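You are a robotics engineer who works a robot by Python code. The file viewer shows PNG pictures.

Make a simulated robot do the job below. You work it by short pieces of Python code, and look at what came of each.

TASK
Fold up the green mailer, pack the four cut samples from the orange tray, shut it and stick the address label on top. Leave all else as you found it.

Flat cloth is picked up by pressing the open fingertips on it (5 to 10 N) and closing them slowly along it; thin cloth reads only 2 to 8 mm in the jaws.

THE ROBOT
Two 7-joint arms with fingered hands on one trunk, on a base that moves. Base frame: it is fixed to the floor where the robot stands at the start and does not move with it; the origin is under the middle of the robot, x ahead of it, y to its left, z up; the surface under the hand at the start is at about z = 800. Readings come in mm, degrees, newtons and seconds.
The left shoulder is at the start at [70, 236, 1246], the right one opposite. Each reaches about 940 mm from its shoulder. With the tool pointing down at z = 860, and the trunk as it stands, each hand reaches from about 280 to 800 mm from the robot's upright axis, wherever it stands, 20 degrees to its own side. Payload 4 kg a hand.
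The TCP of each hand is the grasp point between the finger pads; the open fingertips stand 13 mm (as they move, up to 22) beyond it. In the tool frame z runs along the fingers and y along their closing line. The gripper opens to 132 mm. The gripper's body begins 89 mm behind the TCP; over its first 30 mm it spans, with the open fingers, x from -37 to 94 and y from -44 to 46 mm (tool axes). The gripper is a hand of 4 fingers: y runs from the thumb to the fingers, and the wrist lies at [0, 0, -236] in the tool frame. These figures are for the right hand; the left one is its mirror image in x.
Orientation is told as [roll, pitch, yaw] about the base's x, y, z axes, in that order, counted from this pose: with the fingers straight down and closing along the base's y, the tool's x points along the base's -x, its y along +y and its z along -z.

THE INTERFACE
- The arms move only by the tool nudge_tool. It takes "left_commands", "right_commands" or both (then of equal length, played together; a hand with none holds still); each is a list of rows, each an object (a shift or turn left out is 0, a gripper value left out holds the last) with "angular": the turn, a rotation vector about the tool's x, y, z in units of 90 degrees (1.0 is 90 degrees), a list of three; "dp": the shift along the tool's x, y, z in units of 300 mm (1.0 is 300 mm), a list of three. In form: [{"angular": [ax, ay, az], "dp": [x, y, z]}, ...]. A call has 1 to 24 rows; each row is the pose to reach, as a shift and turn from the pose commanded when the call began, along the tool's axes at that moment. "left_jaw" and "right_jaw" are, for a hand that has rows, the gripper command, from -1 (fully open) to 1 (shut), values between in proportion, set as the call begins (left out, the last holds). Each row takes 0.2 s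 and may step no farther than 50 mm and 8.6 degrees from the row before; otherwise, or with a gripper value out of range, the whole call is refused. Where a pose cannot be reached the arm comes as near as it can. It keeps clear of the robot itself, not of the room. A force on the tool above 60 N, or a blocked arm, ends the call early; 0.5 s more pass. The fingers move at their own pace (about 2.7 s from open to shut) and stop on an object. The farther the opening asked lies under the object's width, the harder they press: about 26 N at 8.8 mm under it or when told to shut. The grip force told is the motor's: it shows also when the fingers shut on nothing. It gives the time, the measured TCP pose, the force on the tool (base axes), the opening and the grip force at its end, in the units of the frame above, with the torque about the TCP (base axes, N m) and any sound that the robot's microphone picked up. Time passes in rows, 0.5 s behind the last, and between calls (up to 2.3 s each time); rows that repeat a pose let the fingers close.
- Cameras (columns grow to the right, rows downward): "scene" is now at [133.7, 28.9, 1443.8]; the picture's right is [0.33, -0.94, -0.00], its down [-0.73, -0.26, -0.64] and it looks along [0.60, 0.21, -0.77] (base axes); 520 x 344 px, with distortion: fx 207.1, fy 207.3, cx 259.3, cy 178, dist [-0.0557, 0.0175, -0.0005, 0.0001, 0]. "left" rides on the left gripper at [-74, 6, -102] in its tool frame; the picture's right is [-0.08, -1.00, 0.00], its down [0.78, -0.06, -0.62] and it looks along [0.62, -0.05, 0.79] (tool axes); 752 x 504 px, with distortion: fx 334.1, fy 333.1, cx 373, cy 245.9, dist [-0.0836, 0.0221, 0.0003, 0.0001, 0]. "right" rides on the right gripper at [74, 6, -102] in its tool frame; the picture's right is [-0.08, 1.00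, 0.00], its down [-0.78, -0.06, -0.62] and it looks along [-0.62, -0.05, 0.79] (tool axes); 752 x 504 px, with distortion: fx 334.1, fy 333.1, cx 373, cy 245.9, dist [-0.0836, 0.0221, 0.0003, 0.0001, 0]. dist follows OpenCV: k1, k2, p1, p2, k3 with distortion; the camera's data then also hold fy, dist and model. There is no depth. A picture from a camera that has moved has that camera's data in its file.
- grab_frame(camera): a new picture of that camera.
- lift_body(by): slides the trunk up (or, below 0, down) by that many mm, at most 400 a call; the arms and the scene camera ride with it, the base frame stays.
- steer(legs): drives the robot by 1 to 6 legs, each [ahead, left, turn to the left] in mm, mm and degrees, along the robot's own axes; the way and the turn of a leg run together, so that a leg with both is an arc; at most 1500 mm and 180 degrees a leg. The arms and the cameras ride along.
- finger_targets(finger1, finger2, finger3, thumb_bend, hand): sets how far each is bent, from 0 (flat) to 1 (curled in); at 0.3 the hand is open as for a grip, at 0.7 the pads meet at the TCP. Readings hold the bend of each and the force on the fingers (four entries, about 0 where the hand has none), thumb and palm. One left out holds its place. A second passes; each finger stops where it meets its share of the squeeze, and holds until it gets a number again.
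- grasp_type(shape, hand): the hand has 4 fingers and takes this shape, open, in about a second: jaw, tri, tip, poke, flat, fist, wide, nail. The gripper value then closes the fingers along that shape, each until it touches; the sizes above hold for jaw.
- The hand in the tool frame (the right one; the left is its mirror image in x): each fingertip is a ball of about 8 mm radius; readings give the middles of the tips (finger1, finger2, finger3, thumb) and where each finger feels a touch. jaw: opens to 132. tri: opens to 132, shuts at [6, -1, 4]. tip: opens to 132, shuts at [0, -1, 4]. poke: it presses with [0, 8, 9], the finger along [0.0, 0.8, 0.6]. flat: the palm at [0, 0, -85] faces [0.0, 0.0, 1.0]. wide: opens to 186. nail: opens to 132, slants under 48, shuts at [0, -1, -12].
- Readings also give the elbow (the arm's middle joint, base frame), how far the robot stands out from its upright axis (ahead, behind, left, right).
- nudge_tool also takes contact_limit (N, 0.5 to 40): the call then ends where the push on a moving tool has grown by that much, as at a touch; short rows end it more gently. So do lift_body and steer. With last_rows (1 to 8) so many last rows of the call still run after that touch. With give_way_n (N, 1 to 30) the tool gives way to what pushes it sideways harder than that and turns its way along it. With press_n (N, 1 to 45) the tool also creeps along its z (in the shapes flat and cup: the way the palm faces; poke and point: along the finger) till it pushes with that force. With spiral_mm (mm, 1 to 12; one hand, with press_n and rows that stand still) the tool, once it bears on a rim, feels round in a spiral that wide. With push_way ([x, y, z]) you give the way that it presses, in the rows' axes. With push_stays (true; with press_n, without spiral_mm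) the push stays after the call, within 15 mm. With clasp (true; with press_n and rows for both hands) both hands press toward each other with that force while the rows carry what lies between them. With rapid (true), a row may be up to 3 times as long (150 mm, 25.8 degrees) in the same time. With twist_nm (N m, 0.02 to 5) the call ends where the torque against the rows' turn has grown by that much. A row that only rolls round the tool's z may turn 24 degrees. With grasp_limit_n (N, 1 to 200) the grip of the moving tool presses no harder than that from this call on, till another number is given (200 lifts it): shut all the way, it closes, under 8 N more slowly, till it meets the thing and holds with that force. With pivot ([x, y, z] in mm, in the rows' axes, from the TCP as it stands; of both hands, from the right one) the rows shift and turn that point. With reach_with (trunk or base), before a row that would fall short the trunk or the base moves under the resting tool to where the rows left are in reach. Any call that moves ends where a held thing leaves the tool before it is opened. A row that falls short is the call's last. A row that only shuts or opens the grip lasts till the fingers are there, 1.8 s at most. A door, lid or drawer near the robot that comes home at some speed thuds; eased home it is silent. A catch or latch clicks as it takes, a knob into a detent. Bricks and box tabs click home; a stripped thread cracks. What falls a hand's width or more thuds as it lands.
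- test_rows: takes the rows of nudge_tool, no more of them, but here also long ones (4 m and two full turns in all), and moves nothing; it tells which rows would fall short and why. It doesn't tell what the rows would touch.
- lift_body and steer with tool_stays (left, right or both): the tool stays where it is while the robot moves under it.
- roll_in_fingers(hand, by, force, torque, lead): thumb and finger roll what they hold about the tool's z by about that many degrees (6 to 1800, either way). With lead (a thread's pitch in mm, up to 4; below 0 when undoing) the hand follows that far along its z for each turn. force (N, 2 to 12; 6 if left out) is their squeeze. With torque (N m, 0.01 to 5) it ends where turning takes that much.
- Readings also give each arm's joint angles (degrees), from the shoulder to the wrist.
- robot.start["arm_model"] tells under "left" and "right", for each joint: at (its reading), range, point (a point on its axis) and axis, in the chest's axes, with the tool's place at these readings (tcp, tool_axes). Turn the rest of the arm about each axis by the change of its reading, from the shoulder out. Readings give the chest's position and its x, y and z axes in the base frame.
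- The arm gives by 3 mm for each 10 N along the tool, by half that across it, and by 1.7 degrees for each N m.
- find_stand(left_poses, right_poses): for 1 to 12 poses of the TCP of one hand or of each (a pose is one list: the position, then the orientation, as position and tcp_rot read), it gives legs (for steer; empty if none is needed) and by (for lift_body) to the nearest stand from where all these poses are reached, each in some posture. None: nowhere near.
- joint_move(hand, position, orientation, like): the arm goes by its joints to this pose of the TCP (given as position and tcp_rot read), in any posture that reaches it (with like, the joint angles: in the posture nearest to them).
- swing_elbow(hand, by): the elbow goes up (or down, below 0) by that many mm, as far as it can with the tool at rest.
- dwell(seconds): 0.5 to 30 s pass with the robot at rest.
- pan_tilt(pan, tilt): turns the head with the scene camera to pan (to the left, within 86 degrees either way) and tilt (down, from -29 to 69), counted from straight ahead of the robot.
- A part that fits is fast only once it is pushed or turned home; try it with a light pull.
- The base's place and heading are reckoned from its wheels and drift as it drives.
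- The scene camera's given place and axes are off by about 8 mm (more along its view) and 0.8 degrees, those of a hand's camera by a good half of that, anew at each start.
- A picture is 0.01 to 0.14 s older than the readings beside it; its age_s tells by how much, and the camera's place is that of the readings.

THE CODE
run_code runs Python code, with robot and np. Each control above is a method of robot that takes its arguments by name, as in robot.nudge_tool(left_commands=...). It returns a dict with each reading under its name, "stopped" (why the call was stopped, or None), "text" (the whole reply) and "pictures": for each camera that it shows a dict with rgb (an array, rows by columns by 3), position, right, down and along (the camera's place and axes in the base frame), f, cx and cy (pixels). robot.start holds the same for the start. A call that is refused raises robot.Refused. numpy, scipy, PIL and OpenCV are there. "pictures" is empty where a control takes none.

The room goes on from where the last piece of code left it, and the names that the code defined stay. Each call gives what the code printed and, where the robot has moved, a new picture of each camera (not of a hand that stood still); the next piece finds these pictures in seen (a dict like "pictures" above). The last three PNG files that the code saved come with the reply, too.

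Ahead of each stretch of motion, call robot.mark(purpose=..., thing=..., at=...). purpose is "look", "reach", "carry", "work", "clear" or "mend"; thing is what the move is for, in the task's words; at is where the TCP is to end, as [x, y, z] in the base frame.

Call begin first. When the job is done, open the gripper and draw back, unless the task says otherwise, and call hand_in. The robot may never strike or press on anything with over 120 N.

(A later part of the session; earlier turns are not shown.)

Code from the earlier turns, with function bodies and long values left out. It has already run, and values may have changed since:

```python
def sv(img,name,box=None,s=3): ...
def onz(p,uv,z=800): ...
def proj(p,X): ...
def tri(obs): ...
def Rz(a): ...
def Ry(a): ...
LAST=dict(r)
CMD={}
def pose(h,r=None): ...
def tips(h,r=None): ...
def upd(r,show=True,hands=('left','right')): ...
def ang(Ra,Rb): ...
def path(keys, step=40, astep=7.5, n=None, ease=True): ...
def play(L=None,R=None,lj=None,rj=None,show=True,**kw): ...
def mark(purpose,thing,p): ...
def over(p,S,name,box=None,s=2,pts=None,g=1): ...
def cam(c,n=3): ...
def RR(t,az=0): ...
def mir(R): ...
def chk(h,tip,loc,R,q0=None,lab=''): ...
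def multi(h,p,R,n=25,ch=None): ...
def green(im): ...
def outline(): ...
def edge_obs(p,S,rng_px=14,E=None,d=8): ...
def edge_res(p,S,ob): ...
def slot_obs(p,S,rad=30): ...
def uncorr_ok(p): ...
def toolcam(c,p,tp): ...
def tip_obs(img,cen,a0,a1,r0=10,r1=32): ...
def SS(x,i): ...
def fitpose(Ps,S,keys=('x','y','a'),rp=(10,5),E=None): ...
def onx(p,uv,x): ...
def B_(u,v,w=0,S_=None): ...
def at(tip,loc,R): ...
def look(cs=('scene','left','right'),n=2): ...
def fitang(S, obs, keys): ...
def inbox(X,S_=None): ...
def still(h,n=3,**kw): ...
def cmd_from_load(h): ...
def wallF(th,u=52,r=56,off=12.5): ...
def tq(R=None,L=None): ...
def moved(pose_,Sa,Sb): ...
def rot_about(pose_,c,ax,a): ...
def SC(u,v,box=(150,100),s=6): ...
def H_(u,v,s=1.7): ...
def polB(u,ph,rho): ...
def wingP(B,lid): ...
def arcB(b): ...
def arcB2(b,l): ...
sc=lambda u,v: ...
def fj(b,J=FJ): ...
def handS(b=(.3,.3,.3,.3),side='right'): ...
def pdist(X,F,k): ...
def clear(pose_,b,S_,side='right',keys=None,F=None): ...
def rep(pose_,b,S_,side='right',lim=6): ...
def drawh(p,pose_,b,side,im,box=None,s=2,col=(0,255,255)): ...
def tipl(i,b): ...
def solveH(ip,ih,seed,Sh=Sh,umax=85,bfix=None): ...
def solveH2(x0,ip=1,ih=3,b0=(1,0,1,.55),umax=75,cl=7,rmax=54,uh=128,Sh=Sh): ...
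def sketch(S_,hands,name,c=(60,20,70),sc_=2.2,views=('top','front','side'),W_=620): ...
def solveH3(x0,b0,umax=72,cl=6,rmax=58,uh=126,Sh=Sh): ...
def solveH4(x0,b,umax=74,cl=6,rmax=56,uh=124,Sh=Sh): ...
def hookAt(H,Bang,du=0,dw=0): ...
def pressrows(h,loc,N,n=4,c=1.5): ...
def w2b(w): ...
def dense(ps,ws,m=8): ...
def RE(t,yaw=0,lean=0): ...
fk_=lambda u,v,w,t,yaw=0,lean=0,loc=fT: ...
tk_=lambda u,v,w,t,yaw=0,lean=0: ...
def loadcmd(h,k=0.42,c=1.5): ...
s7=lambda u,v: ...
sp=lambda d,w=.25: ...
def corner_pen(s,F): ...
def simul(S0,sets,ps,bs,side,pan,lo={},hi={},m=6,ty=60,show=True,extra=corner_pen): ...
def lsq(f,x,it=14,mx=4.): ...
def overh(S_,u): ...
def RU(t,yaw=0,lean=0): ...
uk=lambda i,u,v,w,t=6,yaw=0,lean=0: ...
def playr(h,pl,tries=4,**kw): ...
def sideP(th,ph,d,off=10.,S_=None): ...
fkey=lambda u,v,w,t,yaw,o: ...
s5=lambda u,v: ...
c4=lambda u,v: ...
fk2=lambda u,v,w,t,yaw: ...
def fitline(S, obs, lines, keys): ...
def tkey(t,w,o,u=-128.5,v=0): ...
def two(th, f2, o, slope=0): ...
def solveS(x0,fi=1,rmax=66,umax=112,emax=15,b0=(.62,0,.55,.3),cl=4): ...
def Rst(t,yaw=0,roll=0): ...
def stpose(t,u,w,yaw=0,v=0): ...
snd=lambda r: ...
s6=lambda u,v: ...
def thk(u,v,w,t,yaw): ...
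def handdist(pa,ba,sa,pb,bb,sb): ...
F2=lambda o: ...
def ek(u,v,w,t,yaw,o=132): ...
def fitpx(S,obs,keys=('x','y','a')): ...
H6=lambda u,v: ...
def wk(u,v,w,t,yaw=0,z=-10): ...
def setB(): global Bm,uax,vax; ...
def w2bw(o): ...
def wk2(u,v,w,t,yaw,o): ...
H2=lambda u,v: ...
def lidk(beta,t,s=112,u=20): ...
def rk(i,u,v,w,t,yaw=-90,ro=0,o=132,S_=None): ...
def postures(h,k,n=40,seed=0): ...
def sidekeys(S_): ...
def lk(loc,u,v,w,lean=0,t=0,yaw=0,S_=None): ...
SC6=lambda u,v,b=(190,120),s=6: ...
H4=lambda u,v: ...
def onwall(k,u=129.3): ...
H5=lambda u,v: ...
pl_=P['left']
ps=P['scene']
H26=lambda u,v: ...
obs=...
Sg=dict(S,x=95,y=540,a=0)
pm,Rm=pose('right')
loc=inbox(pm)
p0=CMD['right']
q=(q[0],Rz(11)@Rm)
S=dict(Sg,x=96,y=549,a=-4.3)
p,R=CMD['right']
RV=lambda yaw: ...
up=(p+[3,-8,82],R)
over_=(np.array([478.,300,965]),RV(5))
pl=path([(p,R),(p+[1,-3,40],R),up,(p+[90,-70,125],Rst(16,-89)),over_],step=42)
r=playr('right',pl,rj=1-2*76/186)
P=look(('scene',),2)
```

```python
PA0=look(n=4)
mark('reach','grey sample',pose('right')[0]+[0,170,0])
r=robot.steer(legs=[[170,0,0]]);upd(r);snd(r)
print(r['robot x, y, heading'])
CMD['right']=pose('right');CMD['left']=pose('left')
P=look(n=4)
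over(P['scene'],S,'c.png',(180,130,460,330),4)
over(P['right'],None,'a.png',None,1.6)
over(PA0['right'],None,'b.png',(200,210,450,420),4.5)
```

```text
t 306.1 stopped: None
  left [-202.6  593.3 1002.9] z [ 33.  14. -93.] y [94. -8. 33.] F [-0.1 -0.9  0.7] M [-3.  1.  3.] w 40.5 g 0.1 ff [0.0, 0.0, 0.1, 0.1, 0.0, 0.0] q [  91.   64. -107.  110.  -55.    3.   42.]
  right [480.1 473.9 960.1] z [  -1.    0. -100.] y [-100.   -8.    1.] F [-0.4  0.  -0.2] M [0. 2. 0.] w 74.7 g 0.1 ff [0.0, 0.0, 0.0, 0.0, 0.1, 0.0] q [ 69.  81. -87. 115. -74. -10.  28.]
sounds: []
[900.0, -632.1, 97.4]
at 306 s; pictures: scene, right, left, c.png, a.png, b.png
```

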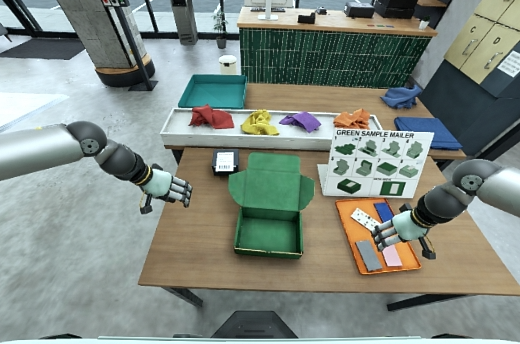

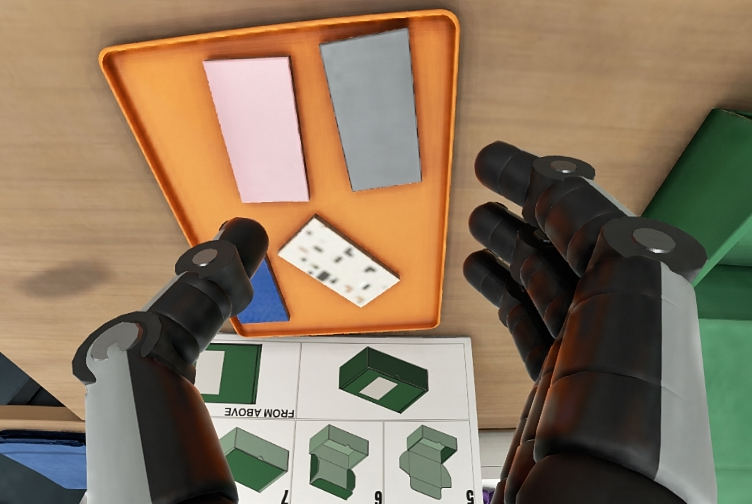

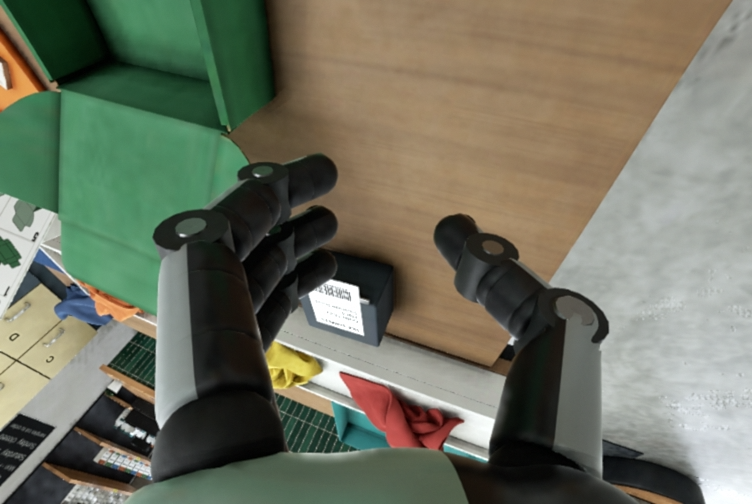

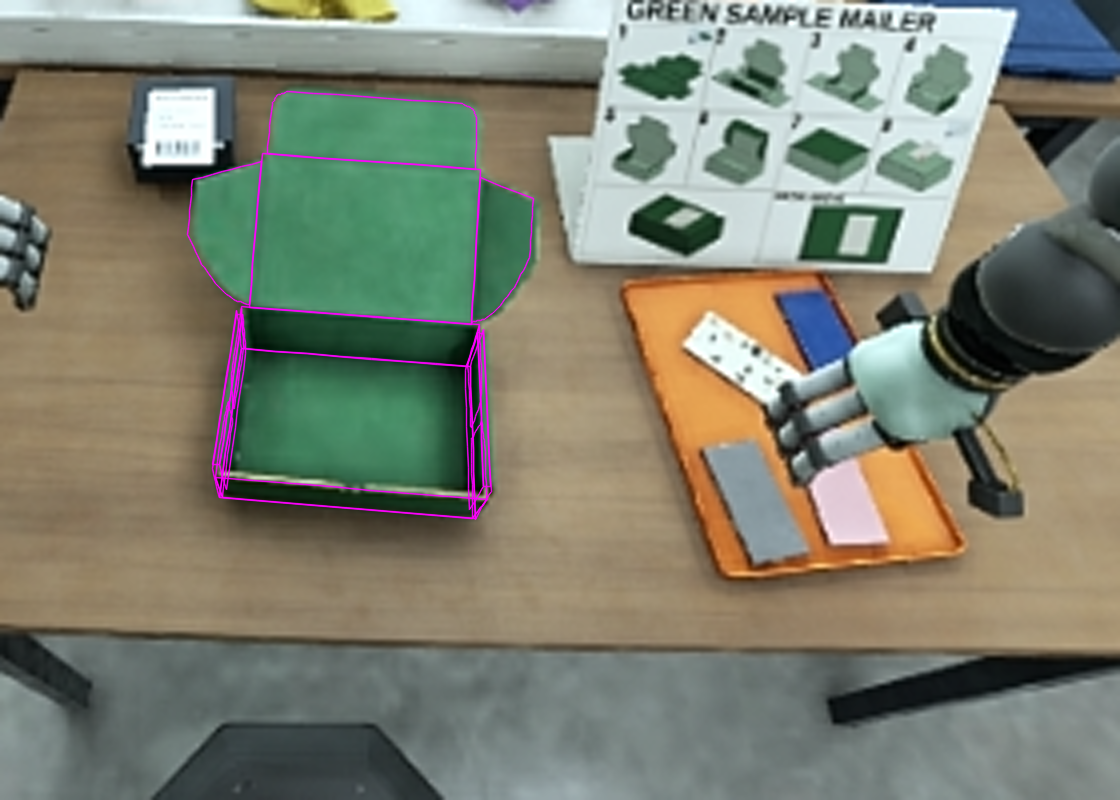

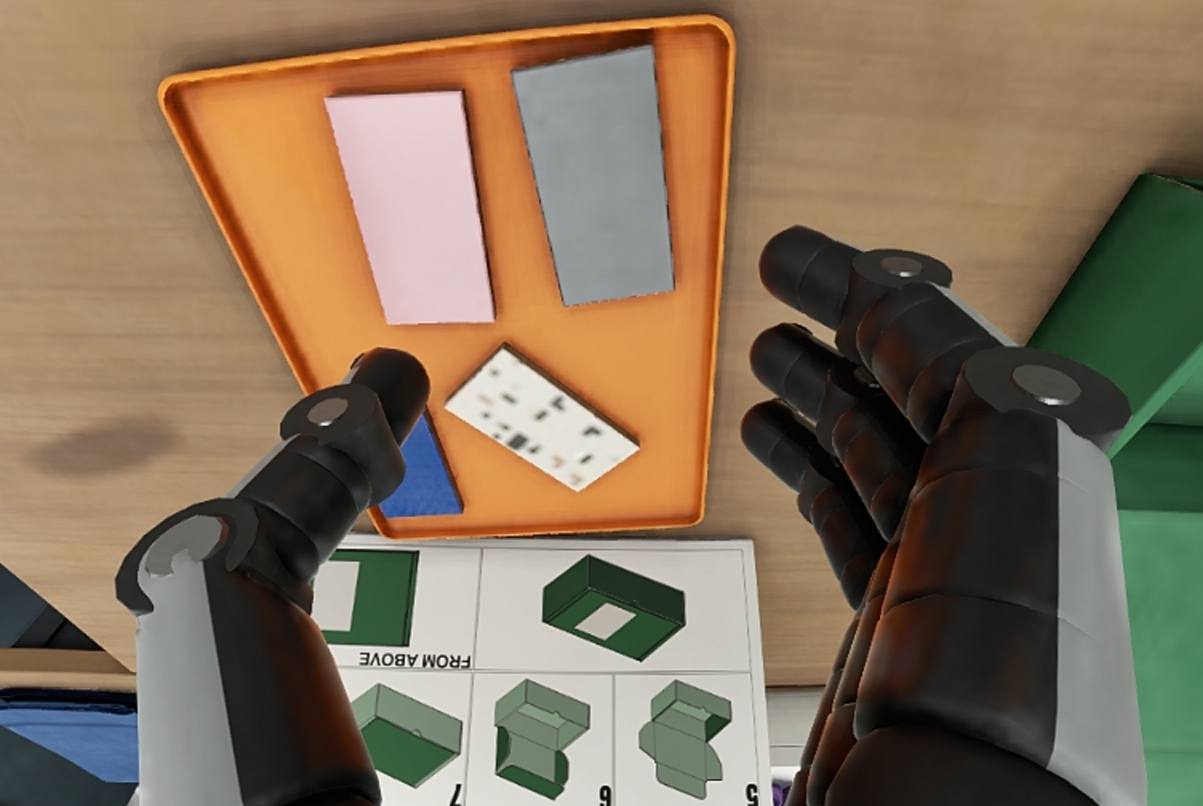

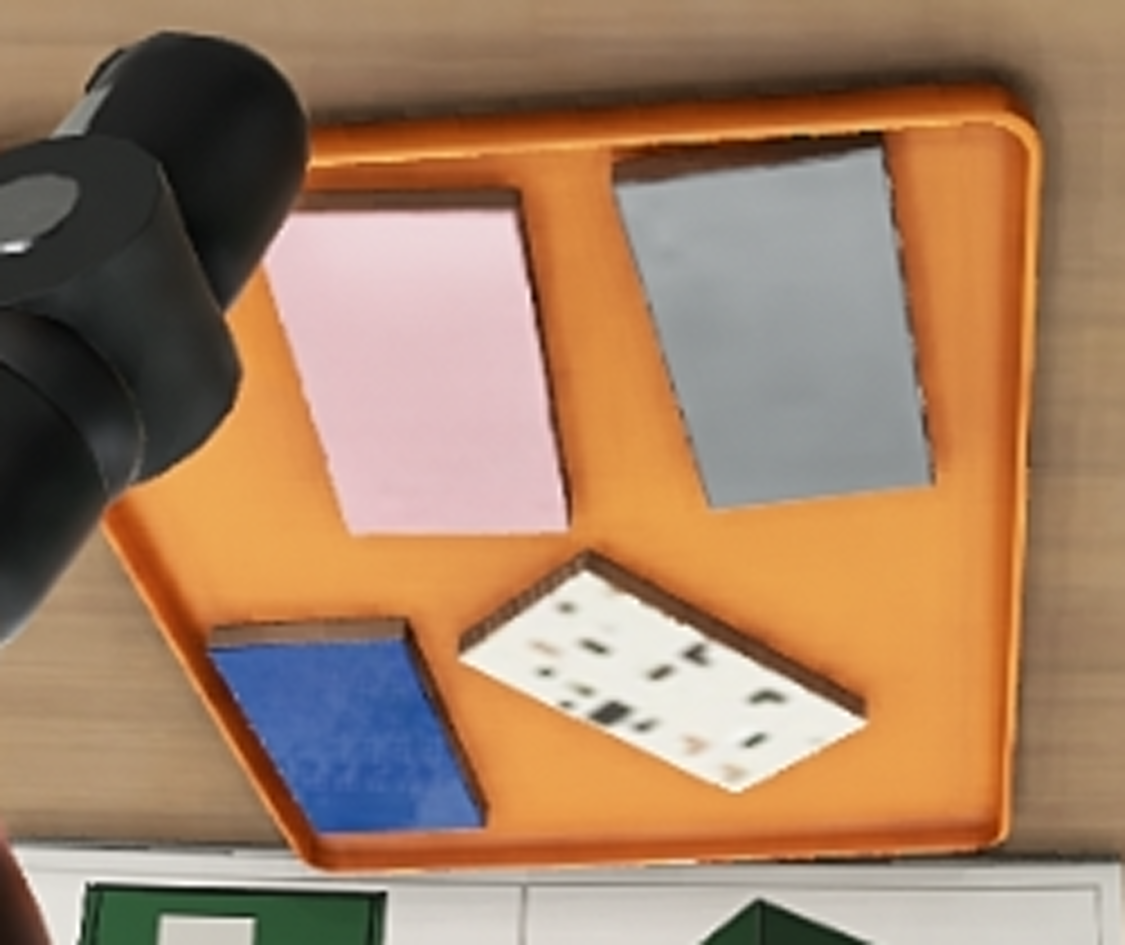

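```python
A=lambda u,v:np.array([200+(u+.5)/4.5-.5,210+(v+.5)/4.5-.5]);pa=PA0['right'];pb=P['right'];PA1=P
T_={'grey':[((614,185),(512,71)),((882,148),(653,46)),((934,484),(675,290)),((710,508),(565,305))],
 'pink':[(None,(325,98)),((516,208),(461,92)),((567,532),(494,321)),((353,534),(388,324))],
 'terr':[((585,568),(505,347)),((868,718),(639,448)),((738,793),(577,491)),((458,657),(445,407))],
 'blue':[((207,648),None),((406,641),None),((484,826),(462,513)),((314,833),(385,517))]}
for k,v in T_.items():
    for a,c in v:
        if a and c: print(k,tri([(pa,A(*a)),(pb,H6(*c))]))
zt=813.5
for k,v in T_.items():
    X=np.array([(onz(pb,H6(*c),zt) if c else onz(pa,A(*a),zt)).ravel() for a,c in v]);X2=np.array([(onz(pa,A(*a),zt) if a else onz(pb,H6(*c),zt)).ravel() for a,c in v])
    print(k,X[:,:2].round().tolist(),np.linalg.norm(X-np.roll(X,1,0),axis=1).round(1),X.mean(0).round(1),(X2-X).mean(0).round(1))
# thickness
for t_,b_ in (((516,208),(517,189)),((585,568),(587,549)),((406,641),(406,618)),((614,185),(613,163))):
    X=onz(pa,A(*t_),zt).ravel();zs=np.arange(798,813,.1);d=[np.linalg.norm(proj(pa,[[X[0],X[1],z]])[0]-A(*b_)) for z in zs];print('thick',round(zt-zs[np.argmin(d)],1))
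for c in ((165,85),(730,22),(703,522),(385,537)): print('rim',onz(pb,H6(*c),817).round())
```

```text
grey (array([511.9, 427.6, 812.3]), [1.0, 1.0])
grey (array([455.6, 418.4, 811.3]), [0.8, 0.8])
grey (array([436.7, 527.5, 811.2]), [0.8, 0.8])
grey (array([493.6, 536. , 811.9]), [0.6, 0.6])
pink (array([533.8, 435.4, 810.7]), [1.1, 1.1])
pink (array([531.3, 545.1, 812.6]), [0.8, 0.8])
pink (array([588. , 546.2, 812.9]), [1.2, 1.2])
terr (array([527.7, 562.7, 811. ]), [0.4, 0.4])
terr (array([448.2, 643.7, 808.1]), [1.1, 1.1])
terr (array([488.7, 679.3, 813.6]), [1.4, 1.4])
terr (array([568.1, 606.1, 810.8]), [0.7, 0.7])
blue (array([572.8, 705.7, 811.3]), [0.8, 0.8])
blue (array([630.1, 709.7, 812.3]), [0.6, 0.6])
grey [[513.0, 427.0], [457.0, 418.0], [438.0, 526.0], [494.0, 535.0]] [109.2  56.9 109.6  56.9] [475.4 476.8 813.5] [-1.6 -1.3  0. ]
pink [[592.0, 436.0], [534.0, 435.0], [532.0, 545.0], [589.0, 546.0]] [110.   57.2 109.6  57.1] [561.7 490.5 813.5] [-1.6 -1.1  0. ]
terr [[528.0, 561.0], [450.0, 638.0], [490.0, 679.0], [568.0, 604.0]] [ 58.8 109.6  57.5 108.4] [508.9 620.7 813.5] [-1.8 -2.   0. ]
blue [[638.0, 598.0], [580.0, 594.0], [573.0, 703.0], [630.0, 709.0]] [110.8  58.1 109.9  57.5] [605.3 650.9 813.5] [-0.8 -1.1  0. ]
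thick 6.2
thick 6.2
thick 7.4
thick 7.3
rim [[655. 429. 817.]]
rim [[428. 409. 817.]]
rim [[400. 710. 817.]]
rim [[634. 728. 817.]]
at 306 s; pictures: none, as the robot has not moved
```

```python
TL={'pink':(561.2,490.8,1.3),'grey':(474.8,477,9.7),'terr':(508.4,621.6,45),'blue':(605.2,652,3.5)}
def gk(x,y,z,R): return at([x,y,z],[0,-0.7,5],R)   # middle between the tips
x,y,a=TL['pink'];pre=gk(x,y,833,RV(a))
pl=path([CMD['right'],gk(x-8,y-2,885,RV(a+.5)),pre],step=35)
print(tq(R=pl))
mark('reach','pink sample',gk(x,y,813.5,RV(a))[0])
r=playr('right',pl,rj=1-2*68/186,grasp_limit_n=16)
print(pose('right')[0]-CMD['right'][0],ang(pose('right')[1],CMD['right'][1]),tips('right').round(1),r['right_fingertips'])
P=look(('right',),2)
def rect(t,z=812,L=110,W=57):
    x,y,a=t;return np.array([[x,y,z]+Rz(a)@[i*W/2,j*L/2,0] for i,j in((1,-1),(-1,-1),(-1,1),(1,1))])
over(P['right'],None,'a.png',None,1.6,pts=np.vstack([rect(t) for t in TL.values()]))
```

```text
every row is in reach
t 308.2 stopped: None
   right joints allow a turn about the tool's z of [160.0, -190.0]
  left [-203.5  591.8 1004.4] z [ 33.  14. -93.] y [94. -8. 32.] F [-0.3 -0.1 -0.6] M [-3. -3. -1.] w 40.5 g 0.0 ff [0.1, 0.0, 0.0, 0.0, 0.1, 0.0] q [  91.   64. -107.  110.  -55.    3.   42.]
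  right [558.1 488.6 836.8] z [  -1.   -0. -100.] y [-100.   -2.    1.] F [-0.4  0.9  0.4] M [ 0.  1. -1.] w 66.9 g 0.0 ff [0.0, 0.0, 0.0, 0.0, 0.0, 0.0] q [ 57.  74. -92.  90. -56.  -8.  11.]
[-2.4 -2.2 -1.2] 0.33174133243606857 [[516.2 464.9 831.3]
 [516.7 487.  832.7]
 [515.5 510.2 831.6]
 [600.7 489.  833.5]] [[22.8, 42.3, 5.8], [0.7, 41.4, 4.3], [-22.5, 42.1, 5.4], [0.5, -42.6, 3.1]]
at 308 s; pictures: scene, right, a.png
```

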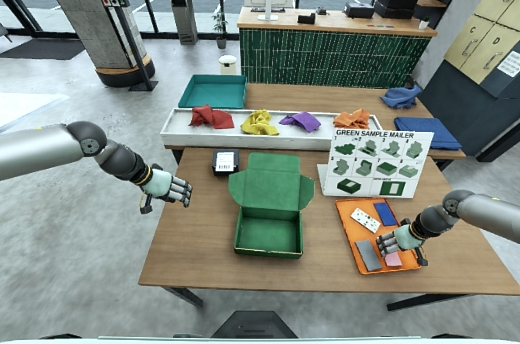

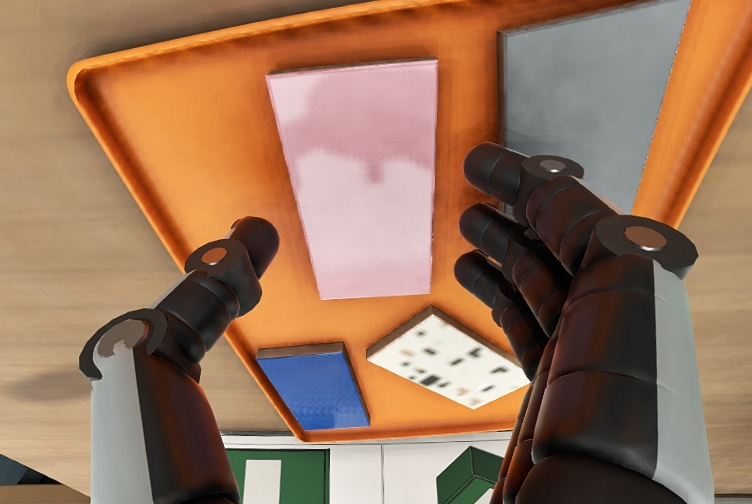

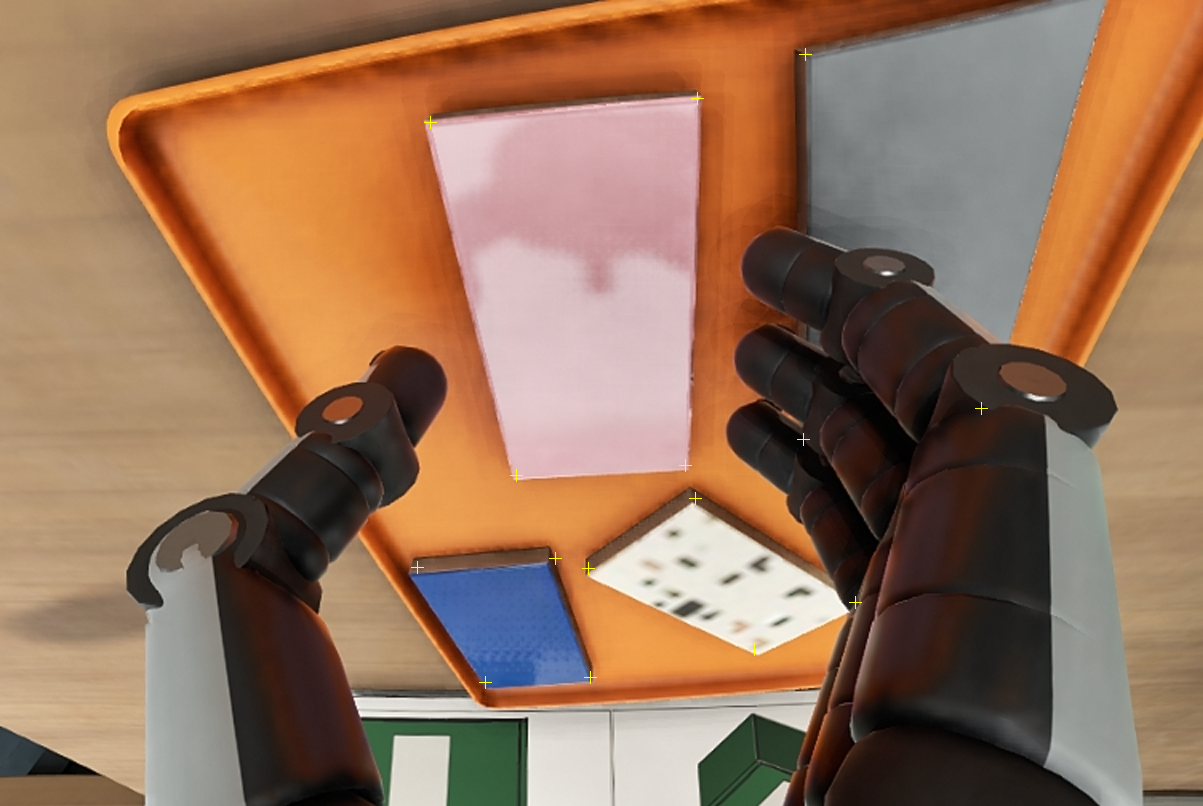

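```python
pc=P['right']
C={'pink':[(428,124),(700,97),(689,470),(513,479)],'terr':[(694,501),None,(757,656),(587,573)],'blue':[(411,574),(550,561),(591,683),(482,689)]}
for k in C:
    for c,(a,b_) in zip(C[k],T_[k]):
        if c and b_: print(k,tri([(pc,H6(*c)),(pb,H6(*b_))]))
for k in ('pink','blue'):
    X=np.array([onz(pc,H6(*c),813.3).ravel() for c in C[k]]);print(k,X.round(1).tolist(),X.mean(0).round(1))
for t_,b_ in (((550,561),(549,547)),((694,501),(693,487))):
    X=onz(pc,H6(*t_),813.3).ravel();zs=np.arange(798,813,.1);d=[np.linalg.norm(proj(pc,[[X[0],X[1],z]])[0]-H6(*b_)) for z in zs];print('thick',round(813.3-zs[np.argmin(d)],1))
for c in ((486,704),(600,700),(405,570),(450,650)): print('rim',onz(pc,H6(*c),817.5).round(1))
over(pc,None,'a.png',(235,325,395,455),7)
```

```text
pink (array([590. , 435.8, 817. ]), [0.2, 0.2])
pink (array([533.9, 434.6, 815.5]), [0.2, 0.2])
pink (array([531.1, 542.4, 817.1]), [0.1, 0.1])
pink (array([588.8, 545.7, 814.4]), [0.2, 0.2])
terr (array([527.7, 560.8, 814.4]), [0.3, 0.3])
terr (array([490.2, 674.5, 818.1]), [0.4, 0.4])
terr (array([568. , 604.2, 813.3]), [0.1, 0.1])
blue (array([571.9, 698.9, 817.4]), [0.5, 0.5])
blue (array([629.8, 706. , 816.1]), [1.1, 1.1])
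pink [[591.1, 436.6, 813.3], [533.5, 434.8, 813.3], [530.3, 546.4, 813.3], [589.3, 547.1, 813.3]] [561.1 491.2 813.3]
blue [[640.0, 601.5, 813.3], [582.1, 595.1, 813.3], [573.0, 709.4, 813.3], [632.9, 714.0, 813.3]] [607.  655.  813.3]
thick 6.6
thick 6.4
rim [[632.  723.8 817.5]]
rim [[568.8 721.8 817.5]]
rim [[638.7 592.3 817.5]]
rim [[636.7 659.2 817.5]]
at 308 s; pictures: a.png
```

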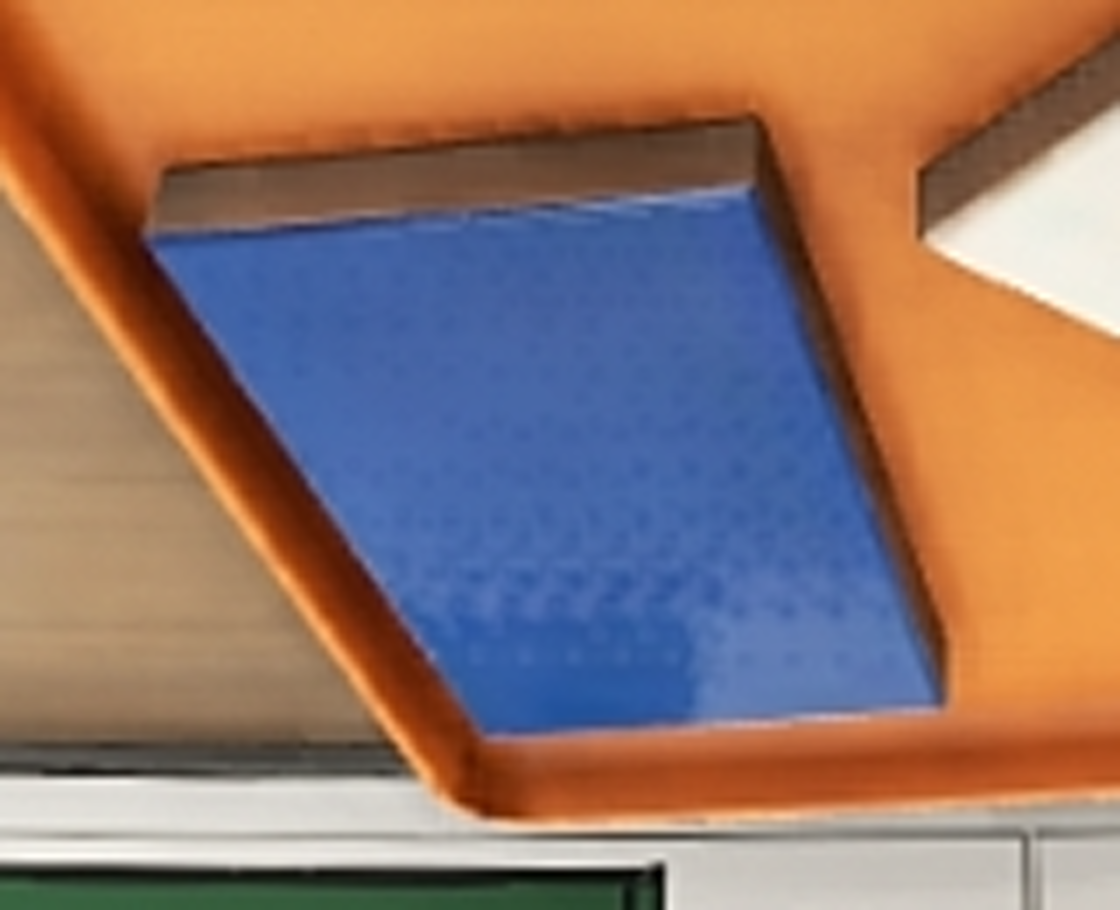

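```python
TL['pink']=(561,490.5,1.5);x,y,a=TL['pink'];R=RV(a)
CMD['right']=pose('right')
mark('reach','pink sample',gk(x,y,815,R)[0])
r=play(R=[gk(x,y,z,R) for z in (824,819,816,814,812,810)],contact_limit=2.5)
print(tips('right').round(1))
```

```text
t 310.2 stopped: stopped in row 6 (right hand): the force on the tool changed by as much as was asked; the commanded pose now lies on the row's line, as far along as the tool got
   right joints allow a turn about the tool's z of [170.0, -190.0]
   stopped in row 6 (right hand) the force on the tool changed by as much as was asked; the commanded pose now lies on the row's line, as far along as the tool got
  left [-203.4  591.8 1004.3] z [ 33.  14. -93.] y [94. -8. 32.] F [ 0.2 -0.5 -0.4] M [0. 0. 2.] w 40.5 g 0.1 ff [0.0, 0.0, 0.0, 0.0, 0.0, 0.0] q [  91.   64. -107.  110.  -55.    3.   42.]
  right [562.2 491.2 819.3] z [   0.    1. -100.] y [-100.   -3.   -0.] F [ 0.8 -0.4  0.5] M [ 0.  3. -1.] w 66.9 g 0.2 ff [0.3, 0.0, 0.1, 0.0, 0.0, 0.0] q [ 55.  73. -92.  87. -53.  -8.  10.]
[[520.6 467.2 813.2]
 [520.9 489.3 814.9]
 [519.5 512.4 813.9]
 [604.8 492.  816.3]]
at 310 s; pictures: scene, right
```

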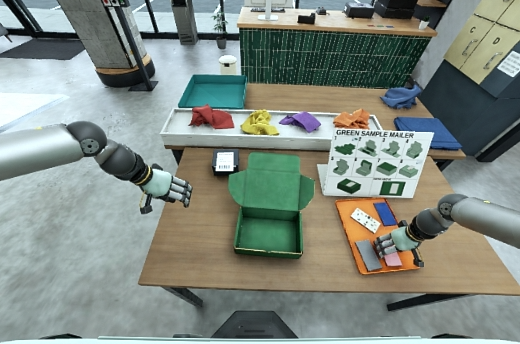

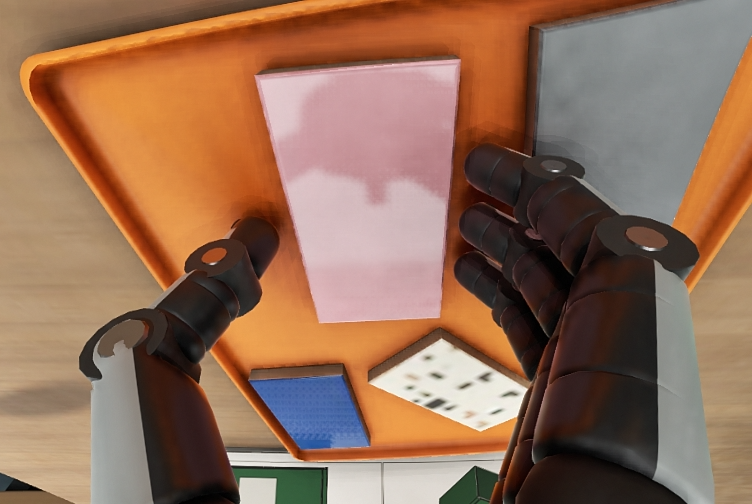

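```python
def RG(a): return Rz(a)@Ry(1.7)@Rz(-a)@RV(a)
R=RG(a);g=gk(x+.5,y+.3,813.3,R)
print(g[0]+np.array([[22.8,42.3,5.8],[0,41.4,4.3],[0.5,-42.6,3.1]])@R.T)
mark('reach','pink sample',g[0])
r=play(R=[g]*4,rj=1,grasp_limit_n=14)
print(tips('right').round(1))
up=gk(x,y,835,R)
mark('carry','pink sample',up[0])
r=play(R=path([g,up],n=2,ease=False));snd(r)
print(tips('right').round(1))
```

```text
[[519.1 466.9 813.8]
 [519.5 489.7 815.2]
 [603.4 491.4 814. ]]
t 311.5 stopped: None
   left_mean force [-0.01, -0.03, -0.11]
   right_mean force [0.72, 0.05, 2.52]
   right_touch [[22.8, 27.9, 8.0], [-0.3, 26.8, 6.7], [-23.2, 26.8, 7.2], [0.1, -32.4, 7.7]]
   right joints allow a turn about the tool's z of [170.0, -190.0]
  left [-203.6  591.7 1004.4] z [ 33.  14. -93.] y [94. -7. 33.] F [0.6 0.1 0. ] M [ 3. -1.  0.] w 40.5 g 0.0 ff [0.0, 0.0, 0.0, 0.0, 0.1, 0.0] q [  91.   64. -107.  110.  -55.    3.   42.]
  right [561.8 491.  819.3] z [  -2.   -1. -100.] y [-100.   -2.    2.] F [ 1.7 -0.7  2.4] M [ 2. -5. -1.] w 53.2 g 14.2 ff [2.2, 2.2, 2.6, 0.1, 8.8, 0.0] q [ 55.  72. -92.  85. -53.  -6.  10.]
[[527.9 467.3 814.5]
 [528.4 490.8 815.4]
 [528.4 512.5 815. ]
 [598.1 491.6 813.6]]
t 312.6 stopped: stopped in row 2 (right hand): the held thing left the tool; the commanded pose is now the measured one
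   right joints allow a turn about the tool's z of [160.0, -190.0]
   stopped in row 2 (right hand) the held thing left the tool; the commanded pose is now the measured one
  left [-203.4  592.1 1004.4] z [ 34.  14. -93.] y [94. -8. 33.] F [-0.6  0.1  0.3] M [2. 1. 1.] w 40.5 g 0.0 ff [0.1, 0.0, 0.0, 0.0, 0.0, 0.0] q [  91.   64. -107.  110.  -55.    3.   42.]
  right [560.3 489.9 837. ] z [  -3.   -0. -100.] y [-100.   -2.    3.] F [-0.5 -0.4  0.9] M [ 0. -4.  2.] w 29.5 g 0.0 ff [0.1, 0.1, 0.0, 0.1, 0.0, 0.0] q [ 56.  74. -91.  88. -56.  -6.  10.]
sounds: []
[[539.  466.2 832.9]
 [538.2 489.2 832.1]
 [537.9 512.7 832.6]
 [582.8 490.2 833.3]]
at 313 s; pictures: scene, right
```

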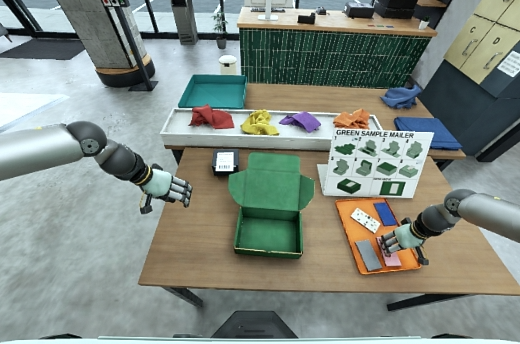

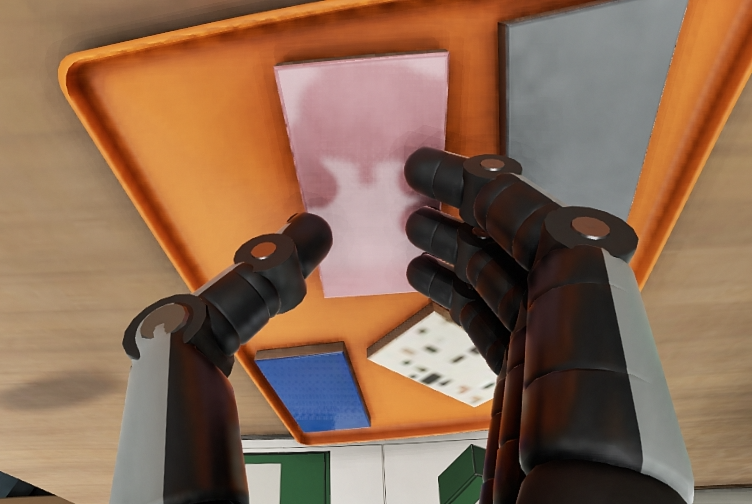

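```python
pc=cam('right',2)
X=np.array([onz(pc,np.array(c,float),812.7).ravel() for c in ((275,68),(448,53),(324,297))]);print(X.round(1))
c=(X[1]+X[2])/2;d=X[2]-X[0];a=np.degrees(np.arctan2(-d[0],d[1]));print(c,a)
def RG(a,ro=0.6): return Rz(a)@Ry(ro)@Rz(-a)@RV(a)
x,y=c[:2];R=RG(a);CMD['right']=pose('right')
mark('mend','pink sample: grip lower',gk(x,y,811.6,R)[0])
r=play(R=[gk(x,y,z,R) for z in (832,830,826,820,815,812.5,811.6)],rj=1-2*68/186)
print(tips('right').round(1))
r=play(R=[CMD['right']]*3,rj=1,grasp_limit_n=11)
print(tips('right').round(1),r['right_fingertips'])
```

```text
[[588.1 435.8 812.7]
 [530.4 434.8 812.7]
 [587.4 546.5 812.7]]
[558.9 490.6 812.7] 0.3743586422182786
t 315.2 stopped: None
   right_touch [None, None, [-25.5, 43.1, 14.8], [-2.7, -47.8, 14.1]]
   right joints allow a turn about the tool's z of [160.0, -190.0]
  left [-203.7  591.6 1004.5] z [ 34.  14. -93.] y [94. -8. 33.] F [-0.3  1.  -0.3] M [0. 0. 1.] w 40.5 g 0.2 ff [0.0, 0.1, 0.1, 0.0, 0.1, 0.0] q [  91.   64. -107.  110.  -55.    3.   42.]
  right [557.5 491.6 818.7] z [  -1.   -0. -100.] y [-100.   -1.    1.] F [-0.4 -0.5  2.1] M [ 3. -2.  4.] w 67.0 g 0.0 ff [0.0, 0.1, 0.8, 0.0, 1.2, 0.0] q [ 54.  72. -91.  86. -54.  -7.  11.]
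[[516.3 468.  813.3]
 [515.  490.4 814.3]
 [515.8 514.2 813.2]
 [600.9 491.8 814. ]]
t 316.3 stopped: None
   left_mean force [-0.14, -0.13, 0.13]
   right_mean force [-0.27, -0.45, 2.47]
   right_touch [[23.9, 26.4, 7.4], [0.3, 28.1, 7.5], [-23.7, 27.4, 7.7], [-1.0, -34.8, 9.6]]
   right joints allow a turn about the tool's z of [160.0, -190.0]
  left [-203.7  591.7 1004.3] z [ 34.  14. -93.] y [94. -8. 33.] F [-0.4 -0.3 -0.8] M [ 1. -1.  0.] w 40.5 g 0.1 ff [0.1, 0.0, 0.0, 0.0, 0.1, 0.0] q [  91.   64. -107.  110.  -55.    3.   42.]
  right [557.9 491.5 818.9] z [  -1.   -0. -100.] y [-100.   -1.    1.] F [-0.4  0.   2.3] M [ -1. -11.  -2.] w 54.2 g 11.4 ff [1.1, 1.2, 1.0, 0.0, 4.6, 0.1] q [ 54.  72. -91.  86. -54.  -7.  11.]
[[524.6 467.8 814. ]
 [524.3 491.  815.1]
 [523.  514.  814.1]
 [595.8 492.6 814.7]] [[23.2, 33.6, 5.3], [0.0, 33.6, 4.1], [-23.0, 34.6, 5.0], [-0.6, -37.9, 3.9]]
at 316 s; pictures: scene, right
```

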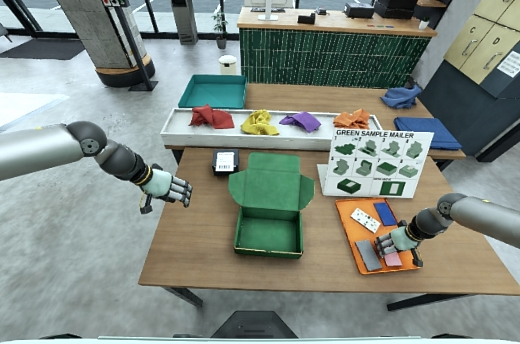

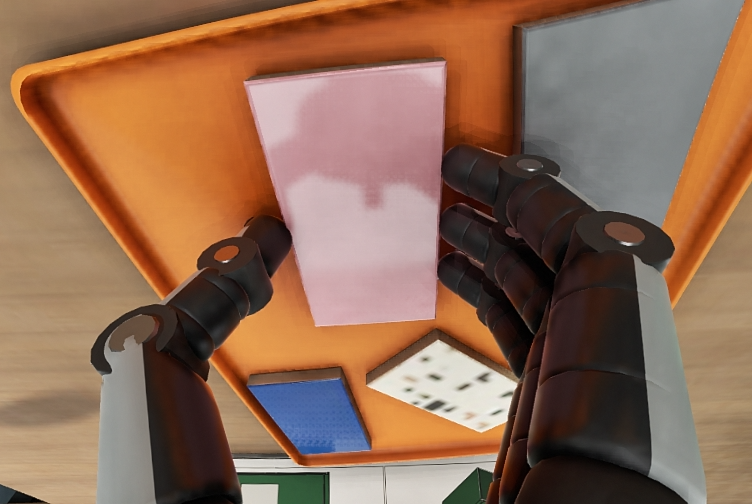

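```python
p,R=CMD['right']
pl=[(p+np.array(d,float),R) for d in ((3,4,1.2),(7,8,1.8),(9,11,2.5),(9,12,5),(9,12,10),(9,12,18))]
mark('carry','pink sample',pl[-1][0])
r=play(R=pl);snd(r)
print(tips('right').round(1),r['right_fingertips'])
```

```text
t 318.6 stopped: None
   right_touch [[23.3, 27.9, 7.3], [0.5, 28.0, 7.9], [-23.2, 27.5, 7.0], [0.4, -30.5, 6.8]]
   right joints allow a turn about the tool's z of [160.0, -190.0]
  left [-203.4  591.8 1004.5] z [ 34.  14. -93.] y [94. -8. 33.] F [1.1 0.4 0.4] M [-2.  0. -2.] w 40.5 g 0.0 ff [0.0, 0.1, 0.0, 0.1, 0.1, 0.0] q [  91.   64. -107.  110.  -55.    3.   42.]
  right [566.2 502.1 834.7] z [  -1.   -1. -100.] y [-100.   -1.    1.] F [-0.3  0.9 -1.6] M [-3. -1. -1.] w 52.6 g 11.2 ff [3.0, 3.1, 3.0, 0.0, 8.2, 0.0] q [ 56.  72. -90.  85. -57.  -6.  10.]
sounds: []
[[533.  478.9 829.9]
 [532.6 501.6 831. ]
 [531.1 525.  829.4]
 [602.9 503.1 830. ]] [[22.7, 33.5, 5.3], [0.0, 33.6, 4.1], [-23.4, 34.7, 5.5], [-0.5, -36.8, 4.3]]
at 319 s; pictures: scene, right
```

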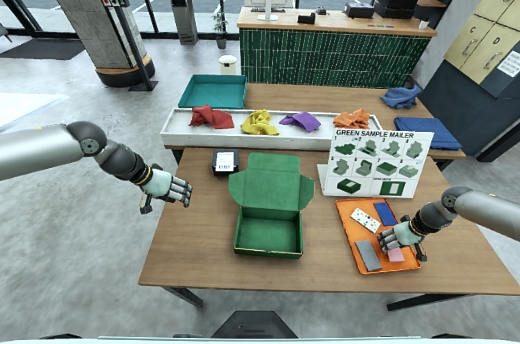

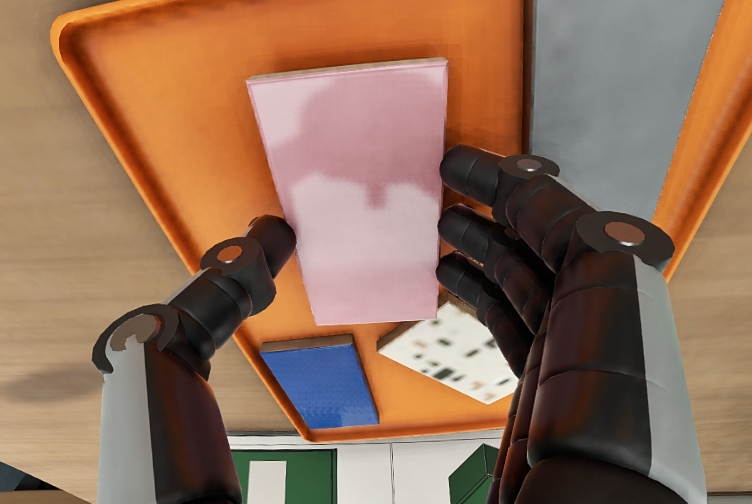

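```python
import inspect
print(S)
print(pose('right'),pose('left'))
print(TL)
```

```text
{'x': 96, 'y': 549, 'a': -4.3, 'z': 803.5, 'F': 85.2, 'B': 85, 'lid': -52.5, 'wR': 52, 'tuck': -10, 'eBR': 90, 'eFL': 90, 'eBL': 90, 'L': 90, 'Ls': 88, 'Li': 92, 'eFR': 90, 'R': 90, 'Rs': 88, 'Ri': 92}
(array([566.2, 502.1, 834.7]), array([[ 0., -1., -0.],
       [-1., -0., -0.],
       [ 0.,  0., -1.]])) (array([-203.4,  591.8, 1004.5]), array([[ 0. ,  0.9,  0.3],
       [ 1. , -0.1,  0.1],
       [ 0.2,  0.3, -0.9]]))
{'pink': (561, 490.5, 1.5), 'grey': (474.8, 477, 9.7), 'terr': (508.4, 621.6, 45), 'blue': (605.2, 652, 3.5)}
at 319 s; pictures: none, as the robot has not moved
```

```python
setB()
P=look()
over(P['scene'],S,'s.png',None,2)
over(P['right'],None,'r.png',None,1.4)
over(P['left'],S,'l.png',None,1.4)
print(LAST['right_gripper_opening'] if 'right_gripper_opening' in LAST else [k for k in LAST])
```

```text
['stopped', 'text', 'time', 'left_position', 'left_tcp_rot', 'left_wrist_force', 'left_moment', 'left_gripper_width', 'left_gripper_force', 'left_shape', 'left_bend', 'left_finger forces', 'left_fingertips', 'left_joint angles', 'left_elbow', 'right_position', 'right_tcp_rot', 'right_wrist_force', 'right_moment', 'right_gripper_width', 'right_gripper_force', 'right_shape', 'right_bend', 'right_finger forces', 'right_fingertips', 'right_joint angles', 'right_elbow', 'trunk travel left (down, up)', 'robot x, y, heading', 'stands out', 'chest position', 'chest axes', 'head pan, tilt', 'pictures', "right joints allow a turn about the tool's z of", "left joints allow a turn about the tool's z of", 'stopped in row 8 (left hand)', 'left_touch', 'stopped in row 3 (left hand)', 'left_mean force', 'left_still pressing with', 'right_mean force', 'right_touch', 'right hand out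 of reach, approached as far as the arm can', 'stopped in row 8 (right hand)', 'stopped in row 2 (right hand)', 'right_still pressing with', 'stopped in row 14 (right hand)', 'stopped in row 4 (right hand)', 'stopped in row 5 (left hand)', 'stopped in row 3 (right hand)', 'heard', 'stopped in row 6 (right hand)']
at 319 s; pictures: s.png, r.png, l.png
```

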